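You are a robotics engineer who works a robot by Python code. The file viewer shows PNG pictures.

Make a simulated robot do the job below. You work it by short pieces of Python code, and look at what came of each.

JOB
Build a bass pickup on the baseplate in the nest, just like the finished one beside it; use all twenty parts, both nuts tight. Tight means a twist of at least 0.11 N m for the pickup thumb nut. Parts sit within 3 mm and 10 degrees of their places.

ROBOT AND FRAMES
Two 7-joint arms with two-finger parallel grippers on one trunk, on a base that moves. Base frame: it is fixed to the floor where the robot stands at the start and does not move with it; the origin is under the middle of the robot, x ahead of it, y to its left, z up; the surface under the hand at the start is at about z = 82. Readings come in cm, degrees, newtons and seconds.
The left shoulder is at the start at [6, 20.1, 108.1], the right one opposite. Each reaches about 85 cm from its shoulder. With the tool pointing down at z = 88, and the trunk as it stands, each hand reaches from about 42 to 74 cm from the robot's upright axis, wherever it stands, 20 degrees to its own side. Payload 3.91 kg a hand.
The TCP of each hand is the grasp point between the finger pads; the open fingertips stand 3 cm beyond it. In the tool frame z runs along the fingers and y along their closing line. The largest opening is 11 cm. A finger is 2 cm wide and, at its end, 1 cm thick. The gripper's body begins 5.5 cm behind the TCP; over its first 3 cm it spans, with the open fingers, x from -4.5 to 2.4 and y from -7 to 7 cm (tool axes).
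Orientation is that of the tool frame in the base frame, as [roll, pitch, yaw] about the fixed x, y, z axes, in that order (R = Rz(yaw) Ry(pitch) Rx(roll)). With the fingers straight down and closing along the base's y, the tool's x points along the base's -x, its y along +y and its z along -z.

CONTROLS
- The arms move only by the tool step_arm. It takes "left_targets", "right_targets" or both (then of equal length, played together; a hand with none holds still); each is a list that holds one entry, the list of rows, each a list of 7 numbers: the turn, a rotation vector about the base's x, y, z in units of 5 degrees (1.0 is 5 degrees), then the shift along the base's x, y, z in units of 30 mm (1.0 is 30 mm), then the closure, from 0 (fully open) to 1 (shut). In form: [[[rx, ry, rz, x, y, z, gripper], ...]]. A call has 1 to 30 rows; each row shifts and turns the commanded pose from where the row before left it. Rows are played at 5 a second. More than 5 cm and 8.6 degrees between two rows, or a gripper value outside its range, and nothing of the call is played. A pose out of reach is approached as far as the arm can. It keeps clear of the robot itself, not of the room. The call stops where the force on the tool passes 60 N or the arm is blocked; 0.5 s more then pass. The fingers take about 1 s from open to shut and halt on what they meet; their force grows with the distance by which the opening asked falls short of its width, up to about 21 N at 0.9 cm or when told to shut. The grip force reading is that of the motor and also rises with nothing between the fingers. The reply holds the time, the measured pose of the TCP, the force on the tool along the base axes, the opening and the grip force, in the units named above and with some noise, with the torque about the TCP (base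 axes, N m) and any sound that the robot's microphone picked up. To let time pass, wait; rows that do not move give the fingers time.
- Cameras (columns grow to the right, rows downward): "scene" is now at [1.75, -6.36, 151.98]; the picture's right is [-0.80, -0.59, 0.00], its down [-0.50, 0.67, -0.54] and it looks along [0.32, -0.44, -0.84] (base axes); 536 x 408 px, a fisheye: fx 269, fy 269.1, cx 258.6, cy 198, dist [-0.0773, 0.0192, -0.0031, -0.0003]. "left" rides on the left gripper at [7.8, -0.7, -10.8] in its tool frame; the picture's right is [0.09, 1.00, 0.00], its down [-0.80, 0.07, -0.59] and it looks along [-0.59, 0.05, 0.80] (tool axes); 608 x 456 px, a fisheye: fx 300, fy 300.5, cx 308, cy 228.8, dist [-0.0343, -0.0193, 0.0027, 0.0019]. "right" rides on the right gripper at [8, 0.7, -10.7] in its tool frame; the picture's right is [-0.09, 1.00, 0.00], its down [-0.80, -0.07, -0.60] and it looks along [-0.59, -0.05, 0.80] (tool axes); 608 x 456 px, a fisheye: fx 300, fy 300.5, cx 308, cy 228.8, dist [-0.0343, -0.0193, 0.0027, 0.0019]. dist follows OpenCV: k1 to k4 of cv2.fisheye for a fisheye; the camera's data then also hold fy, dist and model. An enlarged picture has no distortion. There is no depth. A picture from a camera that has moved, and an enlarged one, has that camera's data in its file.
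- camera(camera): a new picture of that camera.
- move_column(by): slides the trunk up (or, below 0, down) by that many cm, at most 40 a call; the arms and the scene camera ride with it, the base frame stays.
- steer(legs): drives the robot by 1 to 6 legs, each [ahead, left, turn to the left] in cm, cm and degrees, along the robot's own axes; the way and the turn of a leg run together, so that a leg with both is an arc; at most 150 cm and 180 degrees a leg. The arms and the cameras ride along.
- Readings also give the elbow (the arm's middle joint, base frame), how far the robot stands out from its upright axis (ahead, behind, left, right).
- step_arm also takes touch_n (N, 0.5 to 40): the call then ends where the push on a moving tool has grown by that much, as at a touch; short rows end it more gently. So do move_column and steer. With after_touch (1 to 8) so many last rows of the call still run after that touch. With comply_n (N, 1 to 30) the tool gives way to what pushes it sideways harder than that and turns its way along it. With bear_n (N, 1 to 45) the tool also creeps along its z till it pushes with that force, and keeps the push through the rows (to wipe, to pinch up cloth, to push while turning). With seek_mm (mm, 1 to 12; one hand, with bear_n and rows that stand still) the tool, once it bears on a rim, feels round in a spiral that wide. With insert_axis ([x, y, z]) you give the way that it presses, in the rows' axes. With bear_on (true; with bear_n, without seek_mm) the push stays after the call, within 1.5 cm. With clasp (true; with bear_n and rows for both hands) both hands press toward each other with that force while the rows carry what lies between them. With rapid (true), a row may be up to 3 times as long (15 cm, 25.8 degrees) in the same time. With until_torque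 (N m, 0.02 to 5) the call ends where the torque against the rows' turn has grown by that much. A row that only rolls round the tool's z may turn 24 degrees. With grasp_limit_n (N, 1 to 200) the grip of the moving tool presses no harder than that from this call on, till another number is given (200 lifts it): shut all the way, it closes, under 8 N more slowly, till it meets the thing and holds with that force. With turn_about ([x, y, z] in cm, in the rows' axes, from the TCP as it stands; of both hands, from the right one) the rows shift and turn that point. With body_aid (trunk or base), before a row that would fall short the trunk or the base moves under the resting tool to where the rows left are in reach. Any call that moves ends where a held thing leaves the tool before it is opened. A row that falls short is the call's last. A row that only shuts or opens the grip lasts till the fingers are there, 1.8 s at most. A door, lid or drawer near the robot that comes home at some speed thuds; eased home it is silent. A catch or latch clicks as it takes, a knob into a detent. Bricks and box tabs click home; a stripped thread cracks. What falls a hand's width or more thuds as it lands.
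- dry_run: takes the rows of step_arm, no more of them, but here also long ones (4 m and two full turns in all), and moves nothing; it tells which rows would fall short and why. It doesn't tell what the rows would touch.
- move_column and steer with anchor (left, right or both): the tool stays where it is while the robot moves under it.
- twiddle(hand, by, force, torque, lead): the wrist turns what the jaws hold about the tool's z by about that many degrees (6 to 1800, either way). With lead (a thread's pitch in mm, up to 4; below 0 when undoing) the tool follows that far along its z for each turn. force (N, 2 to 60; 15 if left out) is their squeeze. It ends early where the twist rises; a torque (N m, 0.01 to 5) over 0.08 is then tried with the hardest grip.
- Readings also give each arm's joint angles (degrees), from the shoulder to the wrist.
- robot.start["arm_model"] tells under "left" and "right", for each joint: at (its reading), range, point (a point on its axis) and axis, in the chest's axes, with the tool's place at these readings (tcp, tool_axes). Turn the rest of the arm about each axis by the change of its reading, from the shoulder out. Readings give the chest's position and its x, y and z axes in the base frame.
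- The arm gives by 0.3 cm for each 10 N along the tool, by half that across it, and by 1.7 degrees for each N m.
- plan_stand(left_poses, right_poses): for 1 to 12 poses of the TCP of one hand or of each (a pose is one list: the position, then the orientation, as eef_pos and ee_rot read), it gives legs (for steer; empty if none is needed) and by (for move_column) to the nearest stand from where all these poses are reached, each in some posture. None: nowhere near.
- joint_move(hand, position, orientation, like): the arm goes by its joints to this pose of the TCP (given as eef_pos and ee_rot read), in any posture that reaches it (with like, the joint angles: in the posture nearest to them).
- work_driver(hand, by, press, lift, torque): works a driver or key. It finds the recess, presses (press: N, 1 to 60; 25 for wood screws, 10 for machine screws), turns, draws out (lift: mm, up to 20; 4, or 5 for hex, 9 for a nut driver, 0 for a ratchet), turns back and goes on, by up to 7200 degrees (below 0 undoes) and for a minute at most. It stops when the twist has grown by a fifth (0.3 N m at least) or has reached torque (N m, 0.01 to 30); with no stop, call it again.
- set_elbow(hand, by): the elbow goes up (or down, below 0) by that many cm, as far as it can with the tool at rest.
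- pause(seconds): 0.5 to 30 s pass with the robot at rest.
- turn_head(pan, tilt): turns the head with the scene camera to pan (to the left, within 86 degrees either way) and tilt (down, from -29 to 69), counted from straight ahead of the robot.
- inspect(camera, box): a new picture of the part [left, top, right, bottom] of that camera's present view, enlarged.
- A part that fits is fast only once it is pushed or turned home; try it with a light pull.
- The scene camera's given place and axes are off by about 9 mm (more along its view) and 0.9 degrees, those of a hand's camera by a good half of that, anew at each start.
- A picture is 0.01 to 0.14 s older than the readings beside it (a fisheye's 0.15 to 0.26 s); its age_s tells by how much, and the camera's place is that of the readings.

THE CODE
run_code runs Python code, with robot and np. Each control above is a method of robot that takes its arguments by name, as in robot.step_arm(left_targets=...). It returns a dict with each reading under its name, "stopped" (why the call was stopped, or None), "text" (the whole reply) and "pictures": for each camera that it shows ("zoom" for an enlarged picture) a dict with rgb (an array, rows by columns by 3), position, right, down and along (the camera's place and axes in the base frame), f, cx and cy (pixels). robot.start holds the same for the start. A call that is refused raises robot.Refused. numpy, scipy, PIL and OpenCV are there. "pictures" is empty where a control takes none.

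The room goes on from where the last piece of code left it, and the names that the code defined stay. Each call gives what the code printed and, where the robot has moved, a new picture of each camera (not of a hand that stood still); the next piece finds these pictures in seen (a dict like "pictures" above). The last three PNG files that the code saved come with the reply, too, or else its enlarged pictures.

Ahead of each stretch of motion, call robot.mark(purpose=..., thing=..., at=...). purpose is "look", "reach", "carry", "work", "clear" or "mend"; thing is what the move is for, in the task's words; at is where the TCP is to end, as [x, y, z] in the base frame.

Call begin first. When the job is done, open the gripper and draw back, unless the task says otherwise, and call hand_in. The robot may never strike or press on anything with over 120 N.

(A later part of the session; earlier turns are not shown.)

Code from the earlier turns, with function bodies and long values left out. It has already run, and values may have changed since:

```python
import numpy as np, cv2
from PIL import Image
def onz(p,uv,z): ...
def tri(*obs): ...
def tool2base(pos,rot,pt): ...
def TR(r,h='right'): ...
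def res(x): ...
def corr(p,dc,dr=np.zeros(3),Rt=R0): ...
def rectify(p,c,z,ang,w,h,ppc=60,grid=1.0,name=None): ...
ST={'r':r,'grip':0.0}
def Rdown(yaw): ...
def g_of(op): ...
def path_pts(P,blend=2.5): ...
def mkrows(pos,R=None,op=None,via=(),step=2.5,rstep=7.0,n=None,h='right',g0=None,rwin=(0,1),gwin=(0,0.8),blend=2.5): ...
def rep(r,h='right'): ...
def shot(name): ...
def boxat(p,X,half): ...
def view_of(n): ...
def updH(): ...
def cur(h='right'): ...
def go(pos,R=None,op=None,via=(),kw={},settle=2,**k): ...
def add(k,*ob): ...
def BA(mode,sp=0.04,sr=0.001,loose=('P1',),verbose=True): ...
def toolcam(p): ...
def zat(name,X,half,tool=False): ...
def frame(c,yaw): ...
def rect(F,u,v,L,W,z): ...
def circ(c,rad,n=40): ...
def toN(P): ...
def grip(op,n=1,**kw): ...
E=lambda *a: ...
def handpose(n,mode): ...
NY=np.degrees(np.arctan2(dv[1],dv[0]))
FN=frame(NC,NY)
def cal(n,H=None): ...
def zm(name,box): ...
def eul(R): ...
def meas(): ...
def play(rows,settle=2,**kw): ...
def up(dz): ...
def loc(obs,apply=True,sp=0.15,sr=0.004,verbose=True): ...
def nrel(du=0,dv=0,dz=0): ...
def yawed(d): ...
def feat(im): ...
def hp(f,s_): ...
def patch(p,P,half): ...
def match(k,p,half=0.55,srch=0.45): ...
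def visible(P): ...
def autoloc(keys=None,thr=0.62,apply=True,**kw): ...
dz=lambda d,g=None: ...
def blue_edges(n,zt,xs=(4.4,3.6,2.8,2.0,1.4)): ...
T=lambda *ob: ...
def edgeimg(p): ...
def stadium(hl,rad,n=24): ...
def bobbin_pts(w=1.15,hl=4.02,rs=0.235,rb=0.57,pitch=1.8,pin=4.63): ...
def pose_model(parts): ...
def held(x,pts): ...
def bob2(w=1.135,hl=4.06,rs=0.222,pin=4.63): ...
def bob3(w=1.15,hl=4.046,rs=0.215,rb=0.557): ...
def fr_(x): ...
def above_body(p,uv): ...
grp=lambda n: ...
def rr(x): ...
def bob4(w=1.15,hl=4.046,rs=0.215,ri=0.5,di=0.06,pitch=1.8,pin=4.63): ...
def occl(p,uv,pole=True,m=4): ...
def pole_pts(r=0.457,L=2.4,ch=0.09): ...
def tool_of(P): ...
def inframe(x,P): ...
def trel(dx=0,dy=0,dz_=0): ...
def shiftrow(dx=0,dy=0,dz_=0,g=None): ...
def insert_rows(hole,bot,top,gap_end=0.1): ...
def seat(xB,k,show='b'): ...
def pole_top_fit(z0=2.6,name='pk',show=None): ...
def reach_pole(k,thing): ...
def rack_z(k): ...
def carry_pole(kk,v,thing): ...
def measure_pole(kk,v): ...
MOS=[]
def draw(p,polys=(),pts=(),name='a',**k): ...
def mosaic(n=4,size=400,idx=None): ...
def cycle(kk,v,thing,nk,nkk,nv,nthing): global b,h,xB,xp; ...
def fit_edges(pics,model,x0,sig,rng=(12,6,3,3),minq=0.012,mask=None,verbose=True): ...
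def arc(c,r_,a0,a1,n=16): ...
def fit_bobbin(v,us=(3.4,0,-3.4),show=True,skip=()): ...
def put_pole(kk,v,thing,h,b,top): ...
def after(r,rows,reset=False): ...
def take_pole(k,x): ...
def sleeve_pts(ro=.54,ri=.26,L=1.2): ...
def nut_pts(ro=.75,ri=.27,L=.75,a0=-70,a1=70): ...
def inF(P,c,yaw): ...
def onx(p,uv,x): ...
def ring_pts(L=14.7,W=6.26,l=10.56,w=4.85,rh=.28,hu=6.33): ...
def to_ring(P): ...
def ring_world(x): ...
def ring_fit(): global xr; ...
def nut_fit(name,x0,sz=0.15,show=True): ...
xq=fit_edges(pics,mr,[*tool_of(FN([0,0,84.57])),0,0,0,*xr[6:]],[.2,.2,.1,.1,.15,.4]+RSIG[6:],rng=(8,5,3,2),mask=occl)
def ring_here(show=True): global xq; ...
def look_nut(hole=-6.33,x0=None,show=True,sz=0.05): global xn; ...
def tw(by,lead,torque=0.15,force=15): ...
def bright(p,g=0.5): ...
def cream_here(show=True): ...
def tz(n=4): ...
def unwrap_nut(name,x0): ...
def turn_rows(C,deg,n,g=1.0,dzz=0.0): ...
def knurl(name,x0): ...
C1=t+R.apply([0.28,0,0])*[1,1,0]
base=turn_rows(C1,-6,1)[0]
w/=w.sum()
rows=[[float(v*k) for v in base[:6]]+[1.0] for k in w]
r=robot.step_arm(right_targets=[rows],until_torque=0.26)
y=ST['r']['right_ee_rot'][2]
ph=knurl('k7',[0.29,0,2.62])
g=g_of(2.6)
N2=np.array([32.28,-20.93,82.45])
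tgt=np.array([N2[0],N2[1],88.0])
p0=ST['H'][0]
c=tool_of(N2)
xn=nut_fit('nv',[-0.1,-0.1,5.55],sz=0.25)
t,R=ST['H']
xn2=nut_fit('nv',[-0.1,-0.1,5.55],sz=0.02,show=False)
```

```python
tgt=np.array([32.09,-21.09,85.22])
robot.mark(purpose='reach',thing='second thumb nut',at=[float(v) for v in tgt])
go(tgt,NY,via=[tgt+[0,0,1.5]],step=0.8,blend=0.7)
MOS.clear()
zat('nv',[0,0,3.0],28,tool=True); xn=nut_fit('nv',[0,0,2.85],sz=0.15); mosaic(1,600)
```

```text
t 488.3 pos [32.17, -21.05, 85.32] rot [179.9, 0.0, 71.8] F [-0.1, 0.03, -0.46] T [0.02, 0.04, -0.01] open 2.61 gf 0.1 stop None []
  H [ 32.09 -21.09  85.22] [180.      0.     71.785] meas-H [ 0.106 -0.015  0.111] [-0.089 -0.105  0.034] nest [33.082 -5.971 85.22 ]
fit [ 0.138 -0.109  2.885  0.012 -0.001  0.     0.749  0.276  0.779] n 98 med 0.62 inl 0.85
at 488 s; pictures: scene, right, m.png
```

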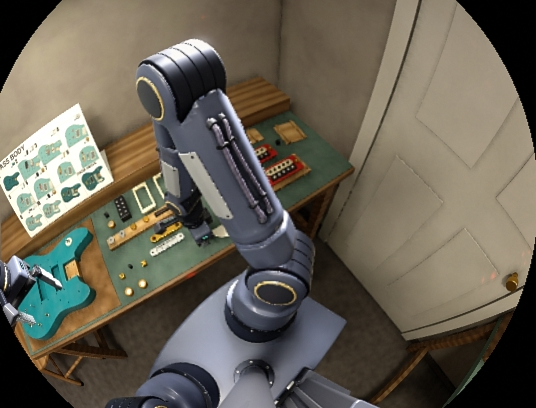

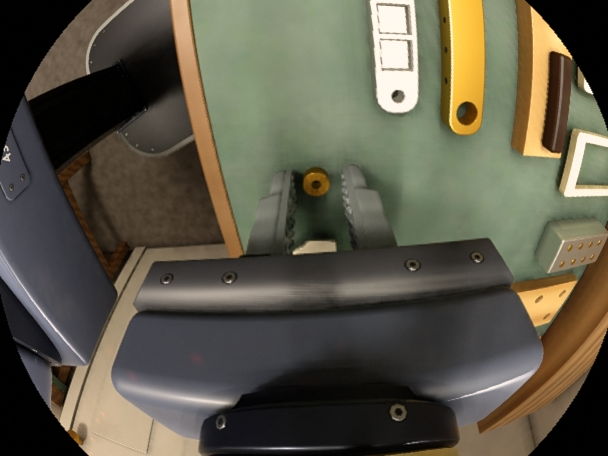

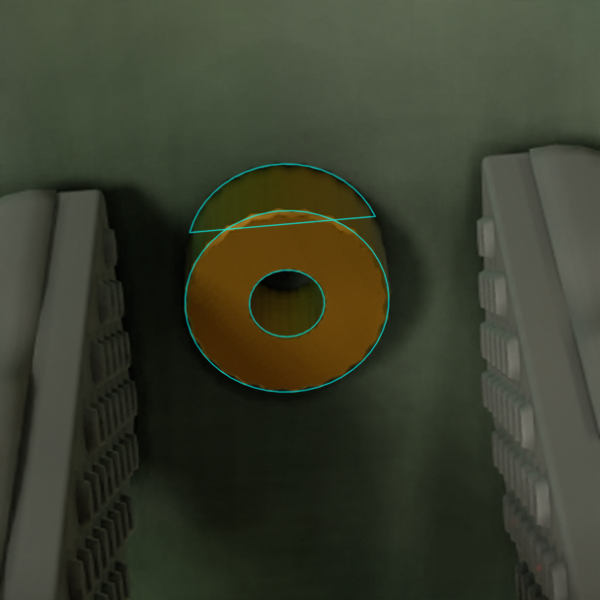

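```python
play([shiftrow(0.06,-0.04,-0.04),shiftrow(0.05,-0.04,-0.04)],settle=2)
zat('nv',[0,0,3.0],28,tool=True); xn=nut_fit('nv',[0,0,2.8],sz=0.05,show=False)
if abs(xn[0])<0.07 and abs(xn[1])<0.12:
    grip(0,settle=3,grasp_limit_n=10)
    MOS.clear(); zat('nv',[0,0,3.0],28,tool=True); xn=nut_fit('nv',[0,0,2.8],sz=0.1); mosaic(1,600)
```

```text
t 489.2 pos [32.17, -20.93, 85.28] rot [179.9, 0.0, 71.8] F [0.07, -0.25, -0.09] T [0.01, 0.03, -0.01] open 2.61 gf 0.0 stop None []
  H [ 32.048 -20.961  85.14 ] [180.      0.     71.785] meas-H [0.054 0.034 0.133] [-0.021 -0.096  0.013] nest [33.192 -6.051 85.14 ]
fit [-0.033  0.002  2.773 -0.034 -0.064  0.     0.749  0.276  0.78 ] n 98 med 0.74 inl 0.82
t 491.4 pos [32.13, -20.91, 85.32] rot [-179.8, 0.1, 71.8] F [0.0, 0.07, -0.02] T [0.02, -0.03, 0.03] open 1.41 gf 10.0 stop None []
  H [ 32.048 -20.961  85.14 ] [180.      0.     71.785] meas-H [ 0.033 -0.002  0.13 ] [-0.055  0.204  0.016] nest [33.192 -6.051 85.14 ]
fit [-0.021 -0.003  2.727 -0.067 -0.086  0.     0.749  0.276  0.779] n 94 med 0.83 inl 0.83
at 491 s; pictures: scene, right, m.png
```

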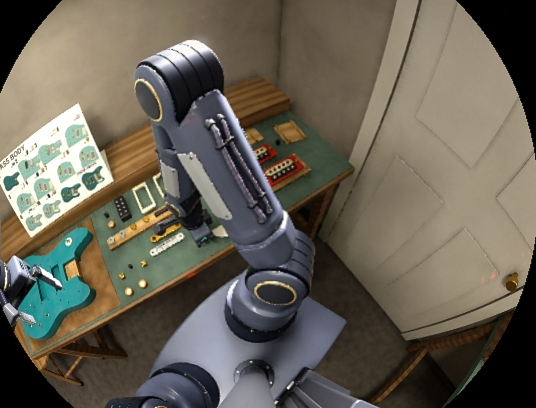

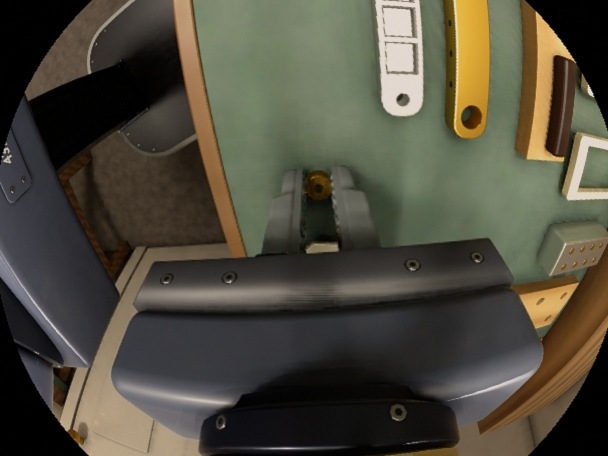

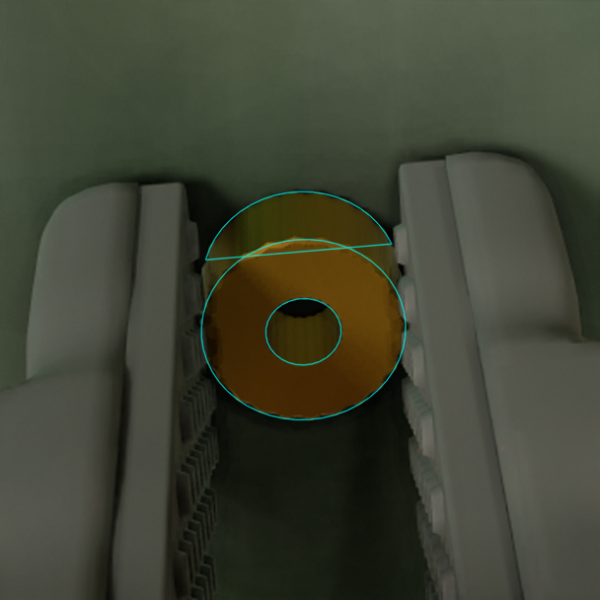

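```python
tgt=FN([6.33,0,90.0]); p0=ST['H'][0]
rows=mkrows(tgt,NY+176,via=[p0+[0,0,6.5],tgt+[0,0,2.0]],n=28,rwin=(0.04,1),blend=2.0)
d=robot.dry_run(right_targets=[rows]); print(d['text'][:400]); print(np.abs(np.array(rows)[:,2]).max()*5)
if 'fall short' not in d['text'] or 'no row' in d['text'].lower() or 'none' in d['text'].lower():
    robot.mark(purpose='carry',thing='second thumb nut',at=[float(v) for v in tgt])
    play(rows)
    print([l for l in ST['r']['text'].split('\n') if 'allow' in l or 'right_joint' in l])
    MOS.clear(); look_nut(hole=6.33,x0=[-0.02,0,2.75]); mosaic(2,600)
```

```text
every row is in reach
8.176172254616139
t 497.5 pos [29.48, -48.24, 90.12] rot [-179.9, 0.2, -112.0] F [-0.09, 0.25, -0.55] T [0.0, 0.0, 0.03] open 1.41 gf 10.1 stop None []
  H [ 29.4   -48.368  90.   ] [ 180.       0.    -112.215] meas-H [0.086 0.07  0.093] [ 0.195 -0.2    0.244] nest [ 6.33  0.   90.  ]
['right_joint angles: [43.9, 18.4, -4.5, 111.5, -19.7, 36.6, -101.5]', "right joints allow a turn about the tool's z of: [340.0, -80.0]"]
fit [-0.095 -0.004  2.85   0.018  0.199  0.     0.748  0.276  0.779] n 97 med 0.8 inl 0.77
fit [  6.386  -0.409   5.446  -0.001   0.01  176.152  14.833   6.4    10.599   4.818   0.288   6.328] n 162 med 0.25 inl 0.96
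ring hole [0.07  0.016 5.445] nut bottom above ring 1.8154913958519259
at 498 s; pictures: scene, right, m.png
```

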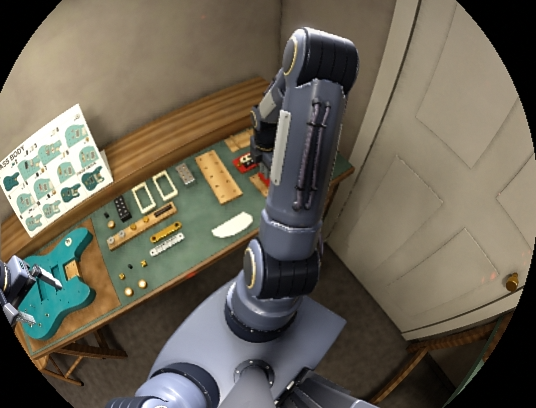

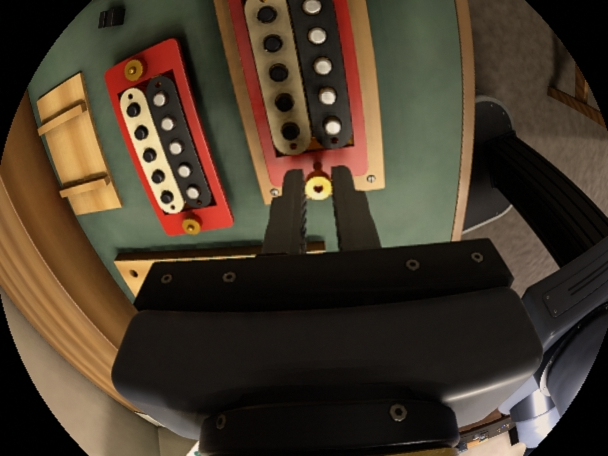

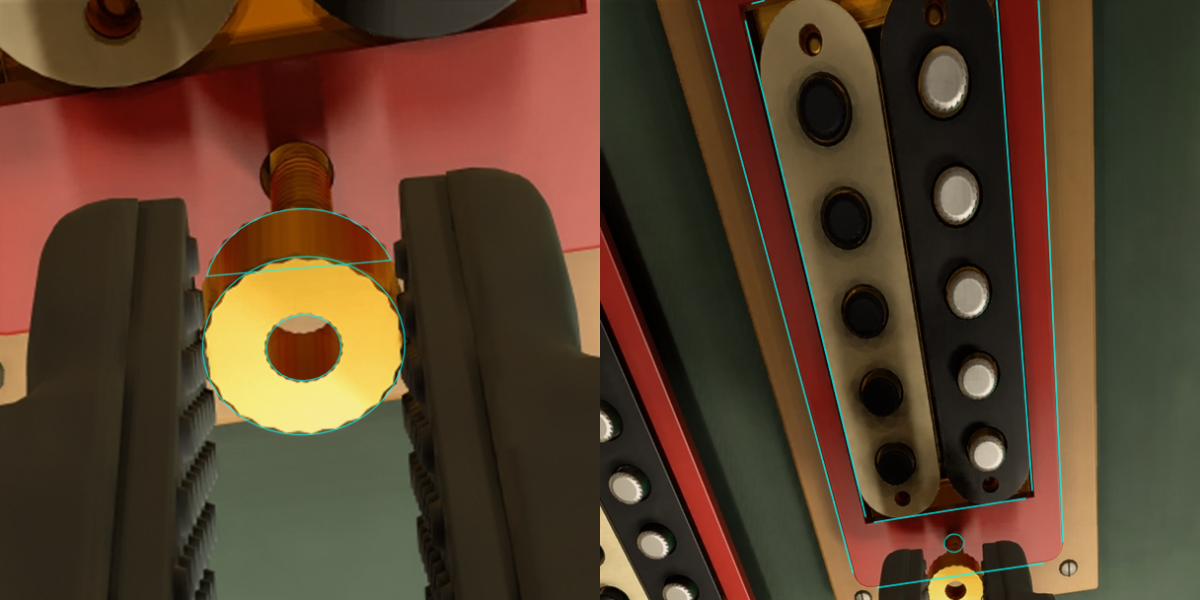

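```python
robot.mark(purpose='carry',thing='second thumb nut',at=[float(v) for v in trel(0.11,0.03,-1.0)])
play([shiftrow(0.04,0.01,-0.12),shiftrow(0.04,0.01,-0.14),shiftrow(0.02,0.005,-0.12)],settle=2)
MOS.clear(); look_nut(hole=6.33,x0=[-0.05,0,2.78],sz=0.02); mosaic(2,600)
```

```text
t 498.6 pos [29.41, -48.33, 89.74] rot [-180.0, 0.2, -112.1] F [-0.21, -0.02, 0.35] T [0.01, 0.02, 0.0] open 1.41 gf 10.1 stop None []
  H [ 29.339 -48.451  89.62 ] [ 180.       0.    -112.215] meas-H [0.088 0.095 0.073] [ 0.267 -0.133  0.077] nest [ 6.232 -0.032 89.62 ]
fit [-0.068 -0.003  2.795  0.016  0.179  0.     0.748  0.276  0.777] n 96 med 0.81 inl 0.75
fit [  6.344  -0.442   5.092   0.002   0.012 176.17   14.833   6.4    10.599   4.818   0.288   6.328] n 163 med 0.3 inl 0.98
ring hole [ 0.028 -0.019  5.09 ] nut bottom above ring 1.5149077151905594
at 499 s; pictures: scene, right, m.png
```

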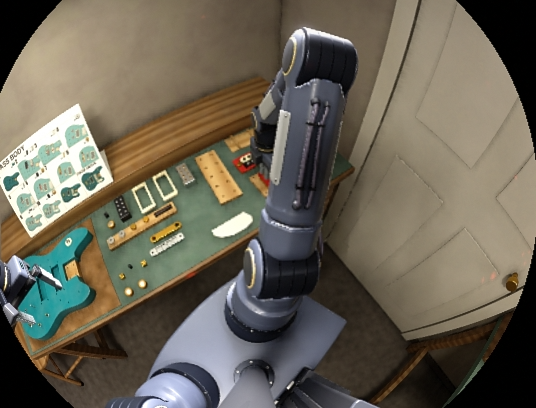

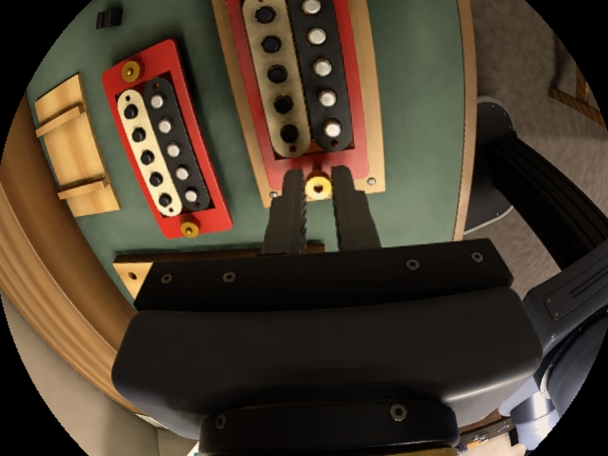

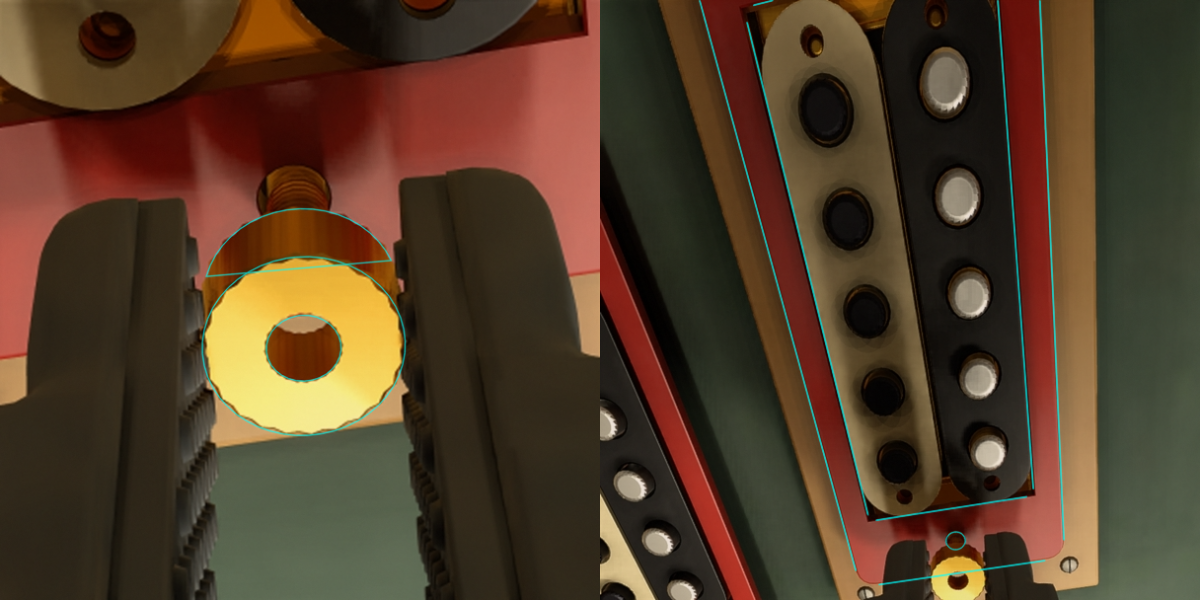

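```python
rows=[shiftrow(0.04,0,-0.06),shiftrow(0.02,0,-0.07)]+[dz(-0.08)]*10
r=play(rows,touch_n=2.0)
MOS.clear(); look_nut(hole=6.33,x0=[-0.05,0,2.78],sz=0.05); mosaic(2,600)
```

```text
t 500.8 pos [29.4, -48.52, 89.23] rot [-180.0, 0.2, -112.1] F [-0.2, 0.6, 0.6] T [0.01, -0.03, -0.02] open 1.41 gf 9.5 stop stopped in row 9 (right hand): the force on the tool changed by as much as was asked; the commanded pose now lies on the row's line, as far along as the tool got []
  (pose taken from readings; command was [ 29.316 -48.506  88.69 ] )
  H [ 29.279 -48.639  89.14 ] [-179.974    0.275 -112.127] meas-H [0.07 0.11 0.12] [0. 0. 0.] nest [ 6.035 -0.03  89.14 ]
fit [-0.108 -0.005  2.874  0.01   0.25   0.     0.748  0.276  0.788] n 97 med 0.81 inl 0.74
fit [  6.258  -0.394   4.65    0.046  -0.247 176.212  14.833   6.4    10.599   4.818   0.288   6.328] n 163 med 0.29 inl 0.96
ring hole [-0.058  0.025  4.678] nut bottom above ring 1.0239859705725338
at 501 s; pictures: scene, right, m.png
```

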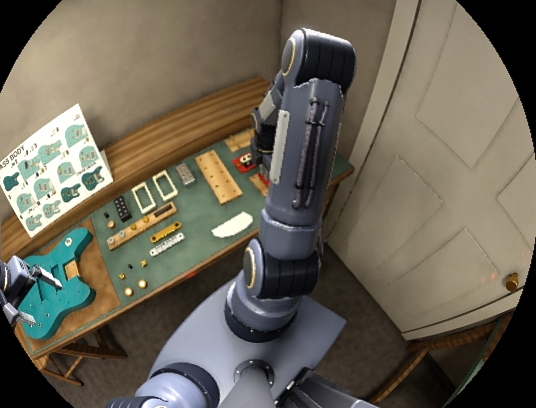

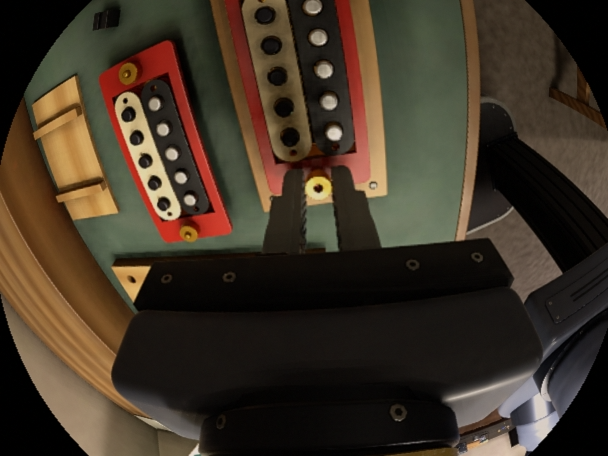

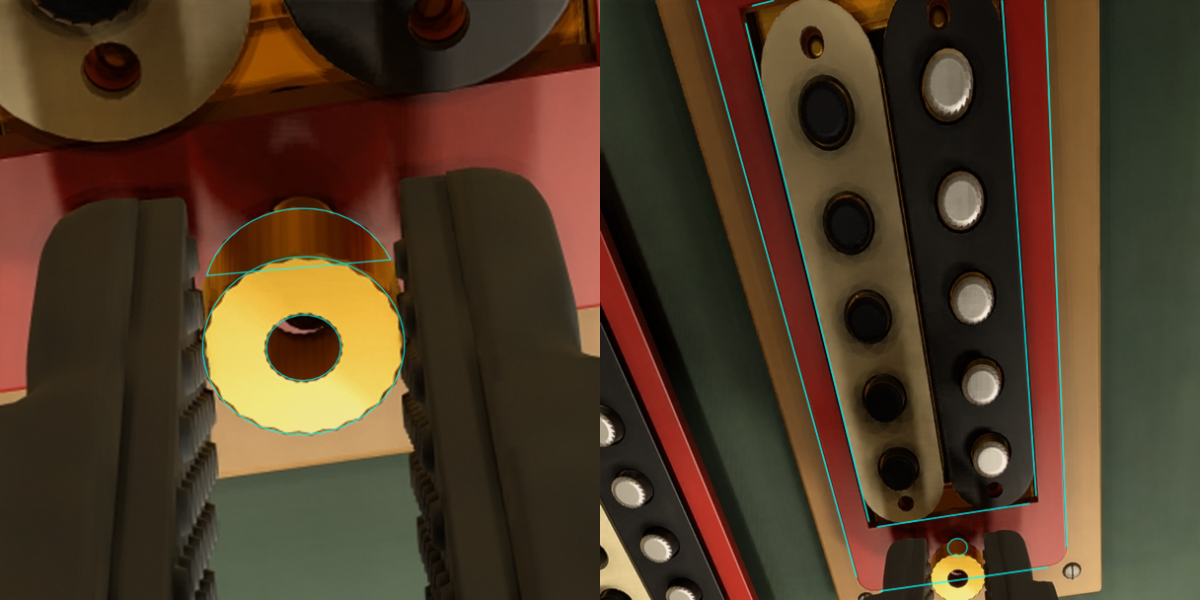

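```python
robot.mark(purpose='work',thing='second thumb nut',at=[float(v) for v in up(-0.5)])
rows=[[0,0,-3,0,0,0,1.0]]*8+[[0,0,0,0,0,0,1.0]]
r=robot.step_arm(right_targets=[rows],bear_n=3,until_torque=0.06); after(r,rows,reset=True); print(r['text'][-300:])
MOS.clear(); zat('nv',[0,0,3.2],30,tool=True); xn=nut_fit('nv',[-0.05,0,2.78],sz=0.05); mosaic(1,600)
```

```text
t 502.8 pos [29.54, -48.49, 88.69] rot [179.7, -0.2, 127.8] F [-0.4, 4.0, -0.2] T [0.12, -0.02, -0.03] open 1.41 gf 10.0 stop None []
  (pose taken from readings; command was [ 29.279 -48.639  89.14 ] )
  H [ 29.417 -48.592  88.615] [179.645  -0.193 127.818] meas-H [0.07 0.11 0.12] [0. 0. 0.] nest [ 6.123  0.086 88.615]
 the tool's z of: [220.0, -220.0]
trunk travel left (down, up): [-52.5, 6.5]
robot x, y, heading: [-0.07, -0.08, 0.3]
stands out: [40.9, 28.7, 37.9, 54.3]
chest position: [0.02, -0.08, 108.03]
chest axes: [[1.0, 0.0, -0.0012], [0.0, 1.0, 0.0002], [0.0012, -0.0002, 1.0]]
head pan, tilt: [-53.6, 56.9]
fit [-0.048 -0.003  2.773 -0.037 -0.056 -0.     0.749  0.276  0.777] n 95 med 0.86 inl 0.74
at 503 s; pictures: scene, right, m.png
```

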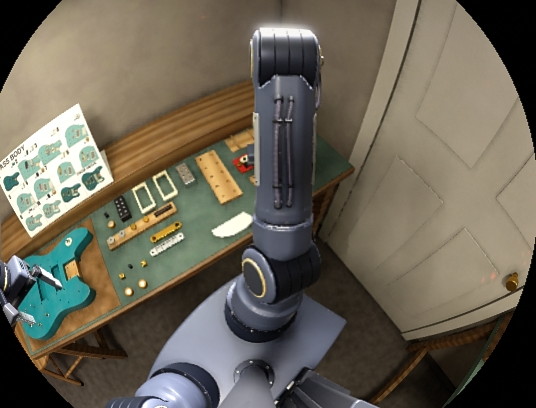

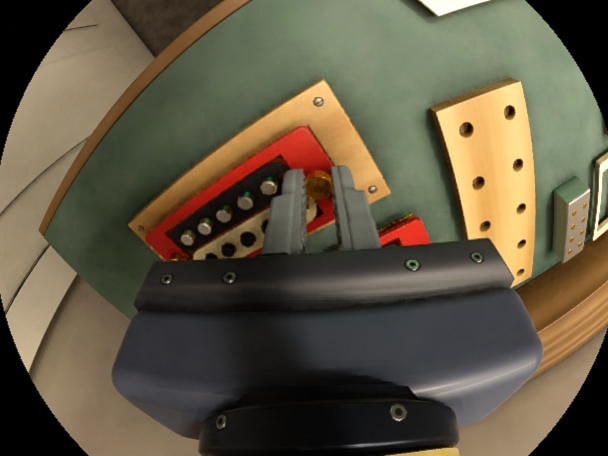

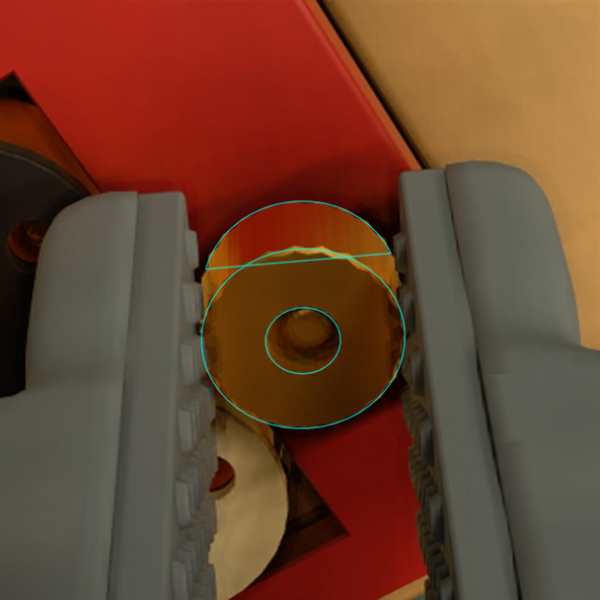

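```python
rows=[[0,0,-2,0,0.05/3,0,1.0],[0,0,-3,0,0.04/3,0,1.0]]+[[0,0,-3,0,0,0,1.0]]*6+[[0,0,-1,0,0,0,1.0],[0,0,0,0,0,0,1.0],[0,0,0,0,0,0,1.0]]
r=robot.step_arm(right_targets=[rows],bear_n=2.5,until_torque=0.08); after(r,rows,reset=True); print(r['text'][-300:])
MOS.clear(); zat('nv',[0,0,3.2],30,tool=True); xn=nut_fit('nv',[-0.05,0,2.78],sz=0.08); ring_here(); h=inframe(xq,[6.33,0,0]); print('hole',h,'nut bottom above ring',h[2]-xn[2]-0.78); mosaic(2,600)
```

```text
t 505.2 pos [29.42, -48.34, 88.51] rot [-179.9, -0.1, 7.5] F [1.49, 0.99, 2.91] T [0.0, -0.05, 0.01] open 1.41 gf 9.4 stop None []
  (pose taken from readings; command was [ 29.417 -48.502  88.615] )
  H [ 29.325 -48.547  88.382] [-179.919   -0.113    7.568] meas-H [0.07 0.11 0.12] [0. 0. 0.] nest [ 6.136 -0.015 88.382]
 the tool's z of: [100.0, -340.0]
trunk travel left (down, up): [-52.5, 6.5]
robot x, y, heading: [-0.07, -0.08, 0.3]
stands out: [40.9, 28.7, 37.9, 54.2]
chest position: [0.04, -0.09, 108.03]
chest axes: [[1.0, 0.0, -0.0014], [0.0, 1.0, 0.0003], [0.0014, -0.0003, 1.0]]
head pan, tilt: [-53.6, 56.9]
fit [-0.017 -0.004  2.797 -0.044 -0.078 -0.     0.749  0.274  0.771] n 97 med 0.74 inl 0.78
fit [ -2.741   5.655   3.809   0.071  -0.105 -64.19   14.833   6.4    10.599   4.818   0.288   6.328] n 131 med 1.03 inl 0.72
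hole [ 0.015 -0.044  3.82 ] nut bottom above ring 0.24368994644460096
at 505 s; pictures: scene, right, m.png
```

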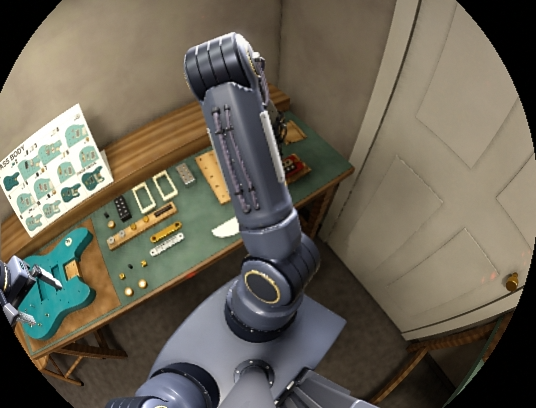

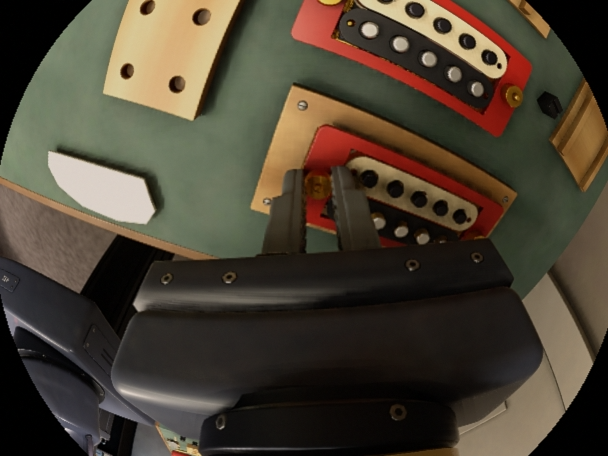

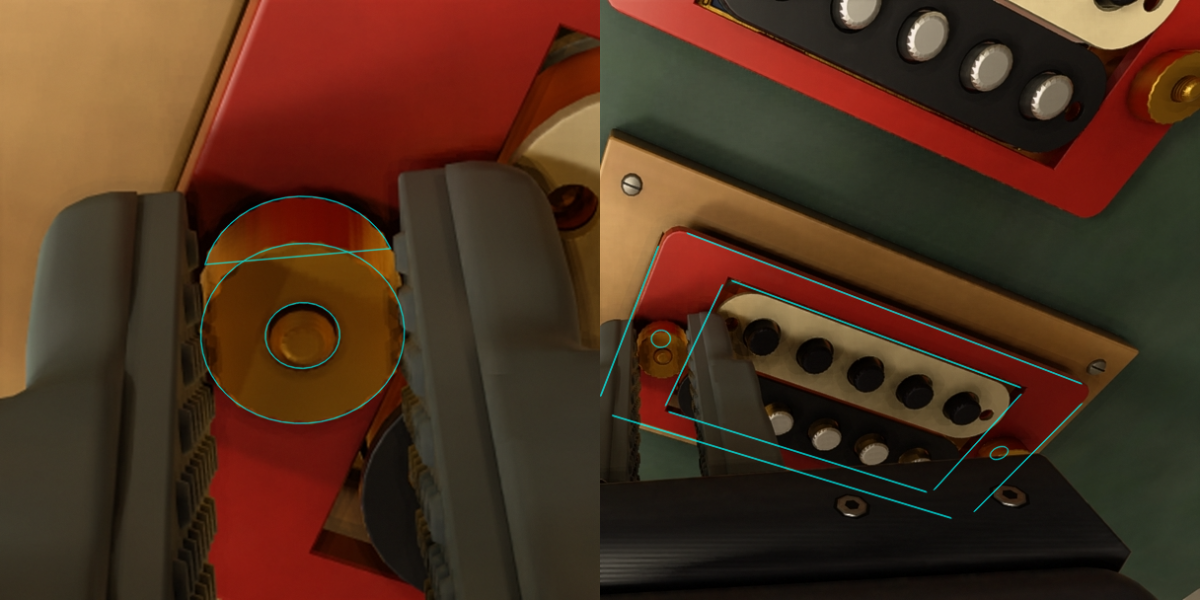

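```python
play([[0,0,0,0,0,0.03/3,1.0]],settle=0,grasp_limit_n=200)
r=tw(720,0.4,torque=0.16,force=15)
MOS.clear(); zat('nv',[0,0,3.2],30,tool=True); xn=nut_fit('nv',[-0.05,0,2.85],sz=0.12); ring_here(); h=inframe(xq,[6.33,0,0]); print('hole',h,'nut bottom above ring',h[2]-xn[2]-0.78); mosaic(2,600)
```

```text
t 506.0 pos [29.42, -48.33, 88.51] rot [179.9, 0.2, 7.9] F [2.3, -0.2, 1.8] T [0.01, 0.0, 0.03] open 1.34 gf 20.6 stop None []
  H [ 29.325 -48.547  88.412] [-179.919   -0.113    7.568] meas-H [0.078 0.149 0.066] [-0.237  0.282  0.265] nest [ 6.136 -0.015 88.412]
t 550.6 pos [29.42, -48.34, 88.53] rot [-179.9, -0.1, 7.7] F [0.14, -0.11, -0.11] T [-0.03, 0.04, 0.0] open 2.31 gf 0.2 stop None []
  (pose taken from readings; command was [ 29.325 -48.547  88.412] )
  H [ 29.342 -48.44   88.406] [-179.954   -0.116    7.748] meas-H [0.07 0.11 0.12] [0. 0. 0.] nest [ 6.243 -0.033 88.406]
head pan, tilt: [-53.6, 56.9]
fingers rolled: 720.0
strokes: 5
['right_joint angles: [2.1, 33.6, -60.3, 111.9, 30.1, 35.9, 96.3]']
fit [-0.039  0.033  2.872  0.015 -0.102 -0.     0.749  0.275  0.76 ] n 96 med 0.57 inl 0.85
fit [ -2.845   5.811   3.897   0.09   -0.077 -64.444  14.833   6.4    10.599   4.818   0.288   6.328] n 114 med 0.69 inl 0.84
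hole [-0.115  0.1    3.906] nut bottom above ring 0.25340633209066143
at 551 s; pictures: scene, right, m.png
```

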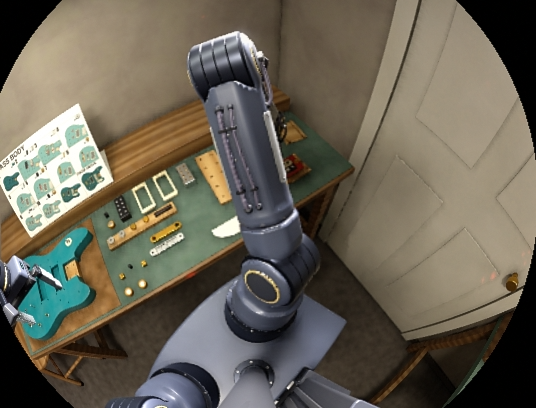

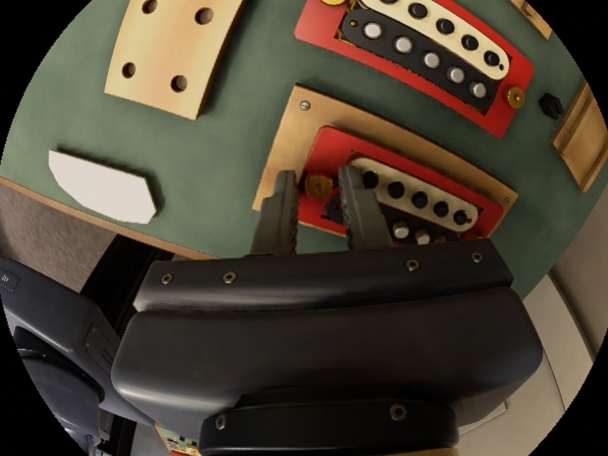

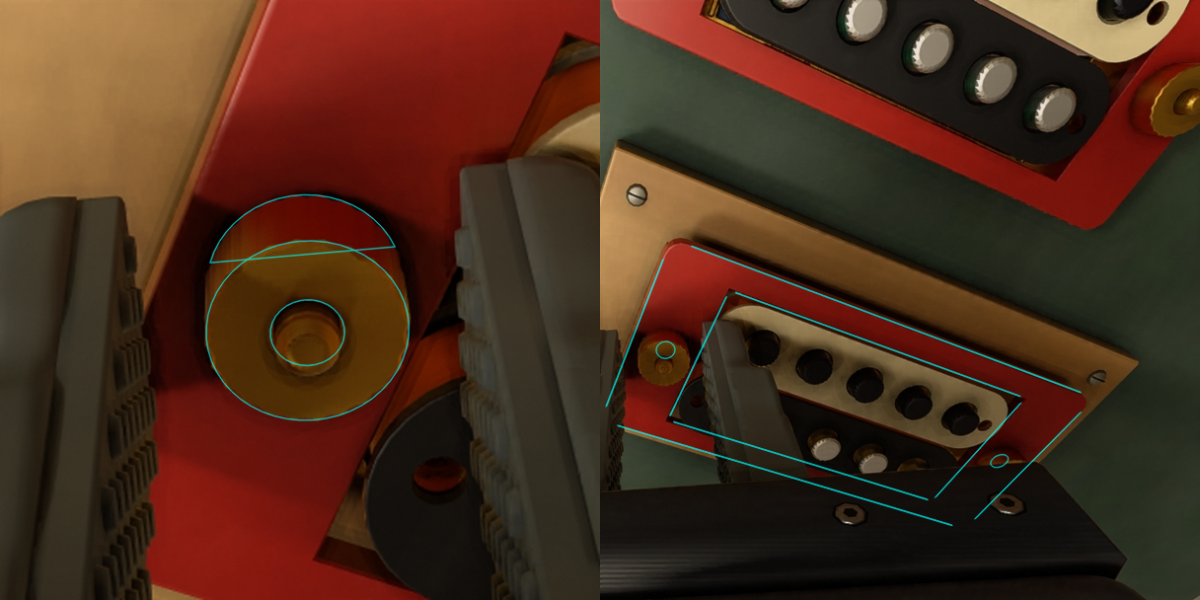

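```python
play([dz(-0.09),dz(-0.09)],settle=1)
r=tw(1080,0.3,torque=0.16,force=15)
MOS.clear(); zat('nv',[0,0,3.2],30,tool=True); xn=nut_fit('nv',[-0.05,0,2.85],sz=0.12); ring_here(); h=inframe(xq,[6.33,0,0]); print('hole',h,'nut bottom above ring',h[2]-xn[2]-0.78); mosaic(2,600)
```

```text
t 551.8 pos [29.41, -48.31, 88.16] rot [-179.9, -0.1, 7.7] F [-0.2, 0.7, 0.2] T [-0.01, 0.0, -0.01] open 2.31 gf 0.0 stop None []
  H [ 29.342 -48.44   88.226] [-179.954   -0.116    7.748] meas-H [ 0.056  0.12  -0.057] [-0.015  0.021  0.014] nest [ 6.243 -0.033 88.226]
t 602.0 pos [29.36, -48.34, 88.31] rot [-179.8, -0.6, 81.9] F [0.07, -0.17, -0.04] T [-0.01, -0.02, 0.02] open 2.35 gf 0.1 stop it turns too hard, or the strokes slip, at about 0.13 N m []
  (pose taken from readings; command was [ 29.342 -48.44   88.226] )
  H [ 29.289 -48.495  88.246] [-179.806   -0.553   81.858] meas-H [0.07 0.11 0.12] [0. 0. 0.] nest [ 6.174 -0.066 88.246]
head pan, tilt: [-53.6, 56.9]
fingers rolled: 634.0
strokes: 6
stopped: it turns too hard, or the strokes slip, at about 0.13 N m
['right_joint angles: [15.6, 26.1, -41.2, 111.4, 8.9, 33.0, 39.9]']
fit [ 0.116  0.02   2.758 -0.039 -0.131 -0.     0.749  0.276  0.771] n 96 med 0.75 inl 0.81
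fit [-6.264 -1.076  3.681 -0.287 -0.514 10.126 14.833  6.4   10.599  4.818  0.288  6.328] n 19 med 0.3 inl 1.0
hole [-0.033  0.037  3.738] nut bottom above ring 0.19996006451472925
at 602 s; pictures: scene, right, m.png
```

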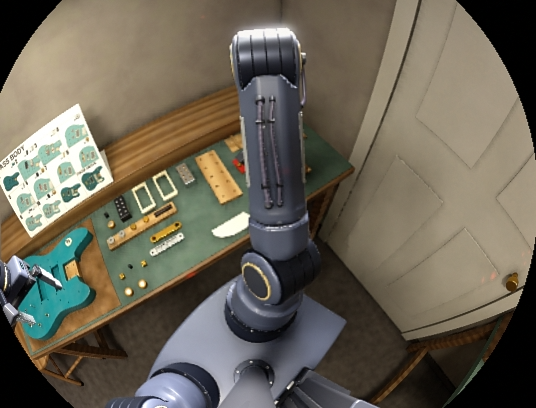

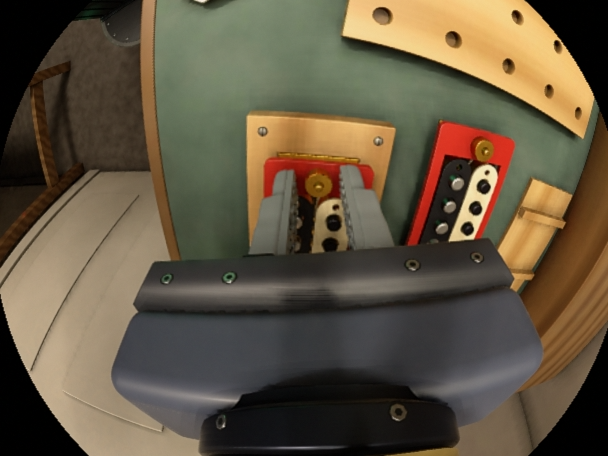

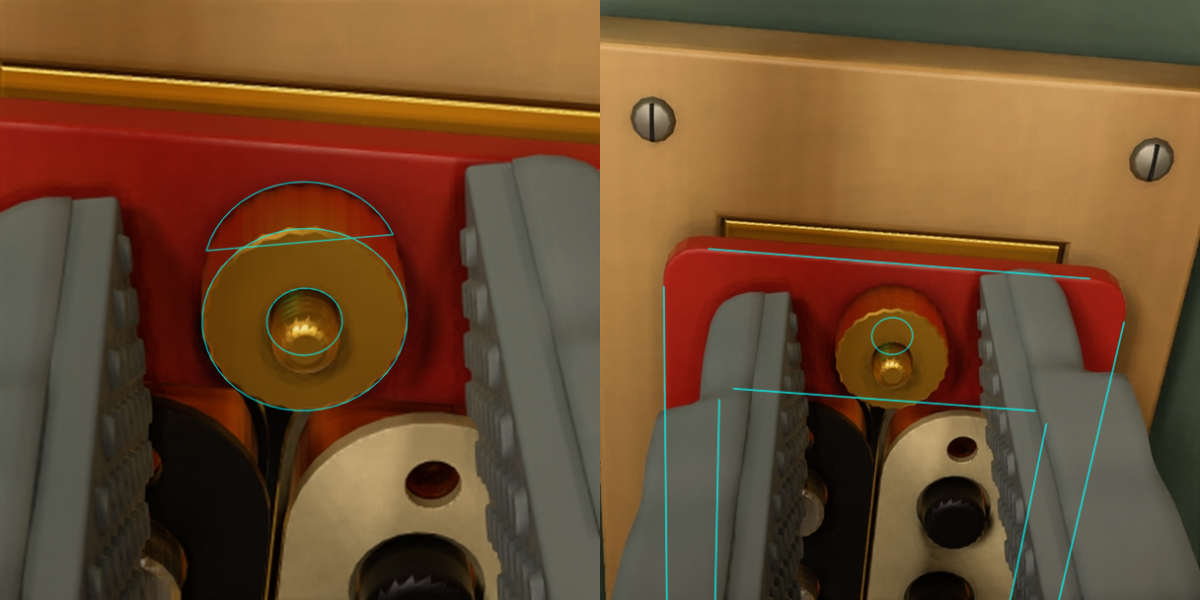

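```python
robot.mark(purpose='reach',thing='second thumb nut',at=[float(v) for v in trel(0.36,0.02,-0.22)])
r=play([shiftrow(0.12,0.01,0),shiftrow(0.14,0.01,0),shiftrow(0.08,0,-0.03),shiftrow(0,0,-0.09),shiftrow(0,0,-0.08)],touch_n=3)
MOS.clear()
zat('nv',[-0.3,0,2.9],30,tool=True); xn=nut_fit('nv',[-0.28,0,2.6],sz=0.1); mosaic(1,600)
```

```text
t 603.6 pos [29.31, -48.03, 88.29] rot [-179.8, -0.6, 81.9] F [-0.1, -0.21, -0.11] T [0.01, -0.01, 0.0] open 2.35 gf 0.1 stop None []
  H [ 29.356 -48.161  88.046] [-179.806   -0.553   81.858] meas-H [0.008 0.037 0.138] [-0.016  0.016  0.032] nest [ 6.512 -0.106 88.046]
fit [-0.199 -0.031  2.575 -0.076 -0.117 -0.     0.749  0.275  0.769] n 95 med 0.7 inl 0.79
at 604 s; pictures: scene, right, m.png
```

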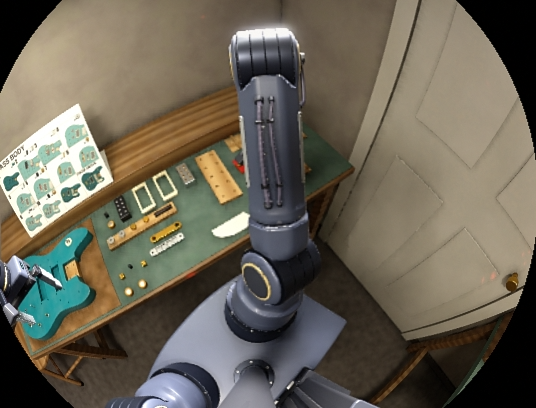

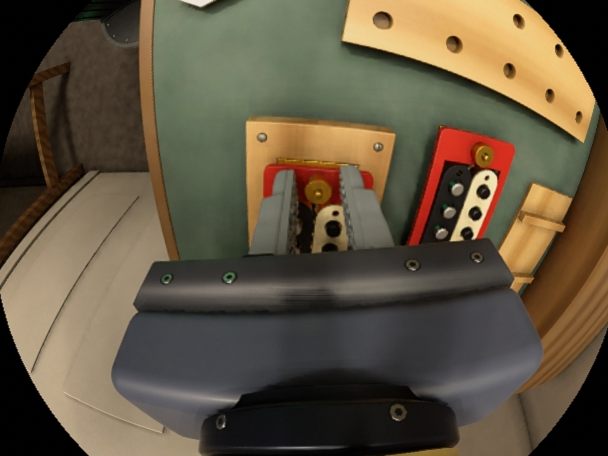

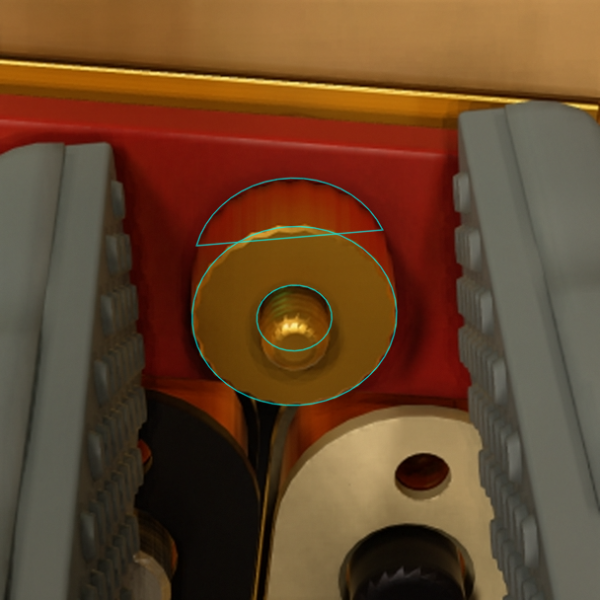

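```python
p=toolcam('nv'); s=608/600
for uv in ((150,397),(200,413),(400,407),(440,408)):
    print(uv,onz(p,np.array(uv)*s,xn[2]+0.5))
```

```text
(150, 397) [-1.083 -1.207  3.075]
(200, 413) [-1.266 -0.835  3.075]
(400, 407) [-1.358  0.723  3.075]
(440, 408) [-1.397  1.033  3.075]
at 604 s; pictures: none, as the robot has not moved
```

```python
robot.mark(purpose='work',thing='second thumb nut',at=[float(v) for v in trel(0.08,0,0)])
play([shiftrow(0.08,-0.01,0)],settle=0)
grip(0,settle=1); b=tz(5)
def ktrack(n):
    zat(n,[-0.28,0,2.7],24,tool=True); x=nut_fit(n,[-0.28,0,2.6],sz=0.05,show=False)
    y=ST['r']['right_ee_rot'][2]; ph=knurl(n,[-0.28,0,2.6]); print('yaw',y,'phase',ph,'abs',(y-ph)%15); return x
x=ktrack('q0')
def nip(deg,lim=0.24):
    t,R=ST['H']; C=t+R.apply([x[0],0,0])*[1,1,0]
    base=turn_rows(C,-deg,1)[0]; w=np.array([1,1.2,1.2,1.2,1,0.7,0.4,0.2]); w/=w.sum()
    rows=[[float(v*k) for v in base[:6]]+[1.0] for k in w]
    r=robot.step_arm(right_targets=[rows],until_torque=lim); after(r,rows); print(r['stopped'], r['right_ft_torque']); tz(2)
nip(7,0.22); x=ktrack('q1')
MOS.clear(); zat('nw',[-0.3,0,3.0],36,tool=True); draw(toolcam('nw'),[]); mosaic(1,600)
```

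```text
t 604.0 pos [29.34, -48.0, 88.31] rot [-179.8, -0.6, 81.9] F [0.2, -0.3, 0.4] T [-0.02, -0.04, -0.03] open 2.35 gf 0.0 stop None []
  H [ 29.358 -48.081  88.046] [-179.806   -0.553   81.858] meas-H [ 0.038 -0.013  0.158] [-0.016  0.014  0.037] nest [ 6.59  -0.13  88.046]
t 604.9 pos [29.55, -48.01, 88.01] rot [-179.7, -0.6, 81.9] F [-0.39, 0.17, -0.07] T [0.01, 0.05, -0.02] open 1.38 gf 20.7 stop None []
  H [ 29.358 -48.081  88.046] [-179.806   -0.553   81.858] meas-H [ 0.157  0.006 -0.028] [ 0.035  0.083 -0.014] nest [ 6.59  -0.13  88.046]
torque z [-0.02 -0.05  0.   -0.01 -0.02] mean [ 0.024  0.022 -0.02  -1.58   0.06   0.18 ]
fit [-0.35  -0.001  2.605  0.002 -0.17  -0.     0.749  0.275  0.762] n 93 med 0.69 inl 0.73
yaw 81.9 phase [-4.364 -4.476] abs [11.264 11.376]
t 608.6 pos [29.55, -47.95, 88.13] rot [-179.9, -0.5, 74.9] F [-0.6, -0.2, 0.6] T [0.0, -0.01, 0.07] open 1.38 gf 21.0 stop None []
  H [ 29.4   -48.089  88.046] [-179.806   -0.553   74.858] meas-H [0.102 0.085 0.049] [-0.052 -0.033  0.057] nest [ 6.594 -0.087 88.046]
None [0.0, -0.01, 0.07]
torque z [0.05 0.02] mean [-0.025 -0.02   0.035 -0.3   -0.25  -0.05 ]
fit [-0.385 -0.005  2.584 -0.054 -0.207  0.     0.749  0.275  0.758] n 95 med 0.71 inl 0.76
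yaw 74.9 phase [-5.683  3.905] abs [ 5.583 10.995]
at 609 s; pictures: scene, right, m.png
```

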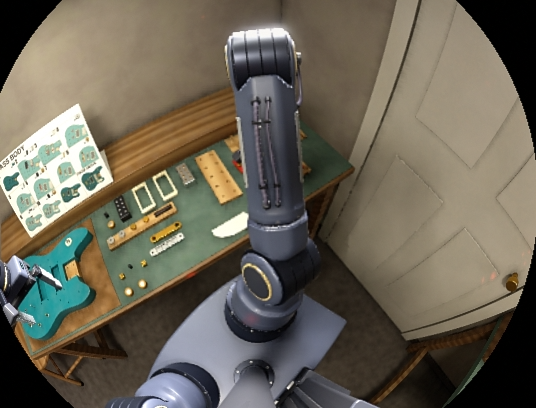

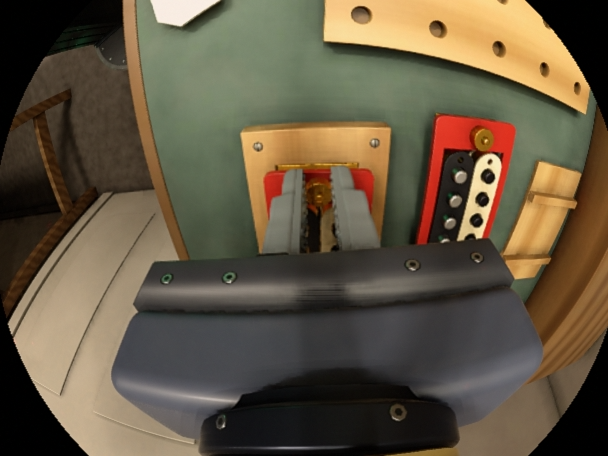

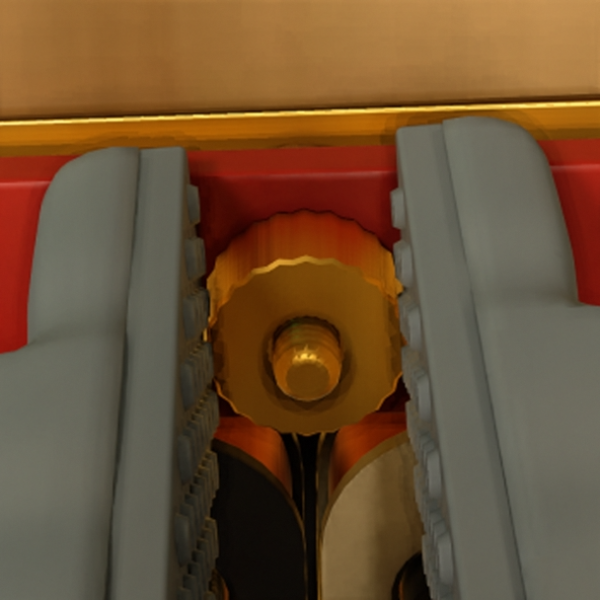

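```python
nip(7,0.2); x=ktrack('q2')
uu=[unwrap_nut(n,[-0.36,0,2.6]) for n in ('q0','q1','q2')]
im=np.clip(np.vstack(uu).astype(float)*1.8,0,255).astype(np.uint8); im=np.roll(im,120,axis=1)
Image.fromarray(cv2.resize(im,(1440,540),interpolation=cv2.INTER_CUBIC)).save('m.png')
```

```text
t 610.9 pos [29.5, -47.83, 88.17] rot [-179.8, -0.5, 67.9] F [0.7, -3.5, -0.2] T [-0.05, -0.01, 0.09] open 1.38 gf 20.7 stop None []
  H [ 29.444 -48.104  88.046] [-179.806   -0.553   67.858] meas-H [0.109 0.213 0.121] [-0.117 -0.1    0.115] nest [ 6.594 -0.04  88.046]
None [-0.05, -0.01, 0.09]
torque z [0.1  0.03] mean [-0.055 -0.005  0.065  0.65  -1.75  -0.1  ]
fit [-0.309 -0.011  2.626 -0.003 -0.016  0.     0.749  0.274  0.774] n 91 med 1.24 inl 0.58
yaw 67.8 phase [ 2.764 -1.278] abs [5.036 9.078]
fit [-0.355 -0.002  2.614 -0.01  -0.177 -0.     0.749  0.275  0.763] n 91 med 0.63 inl 0.74
[-0.355 -0.002  2.614]
fit [-0.39  -0.004  2.594 -0.047 -0.209  0.     0.749  0.275  0.757] n 97 med 0.8 inl 0.74
[-0.39  -0.004  2.594]
fit [-0.45  -0.001  2.585 -0.006 -0.22   0.     0.749  0.276  0.752] n 95 med 0.86 inl 0.73
[-0.45  -0.001  2.585]
at 612 s; pictures: scene, right, m.png
```

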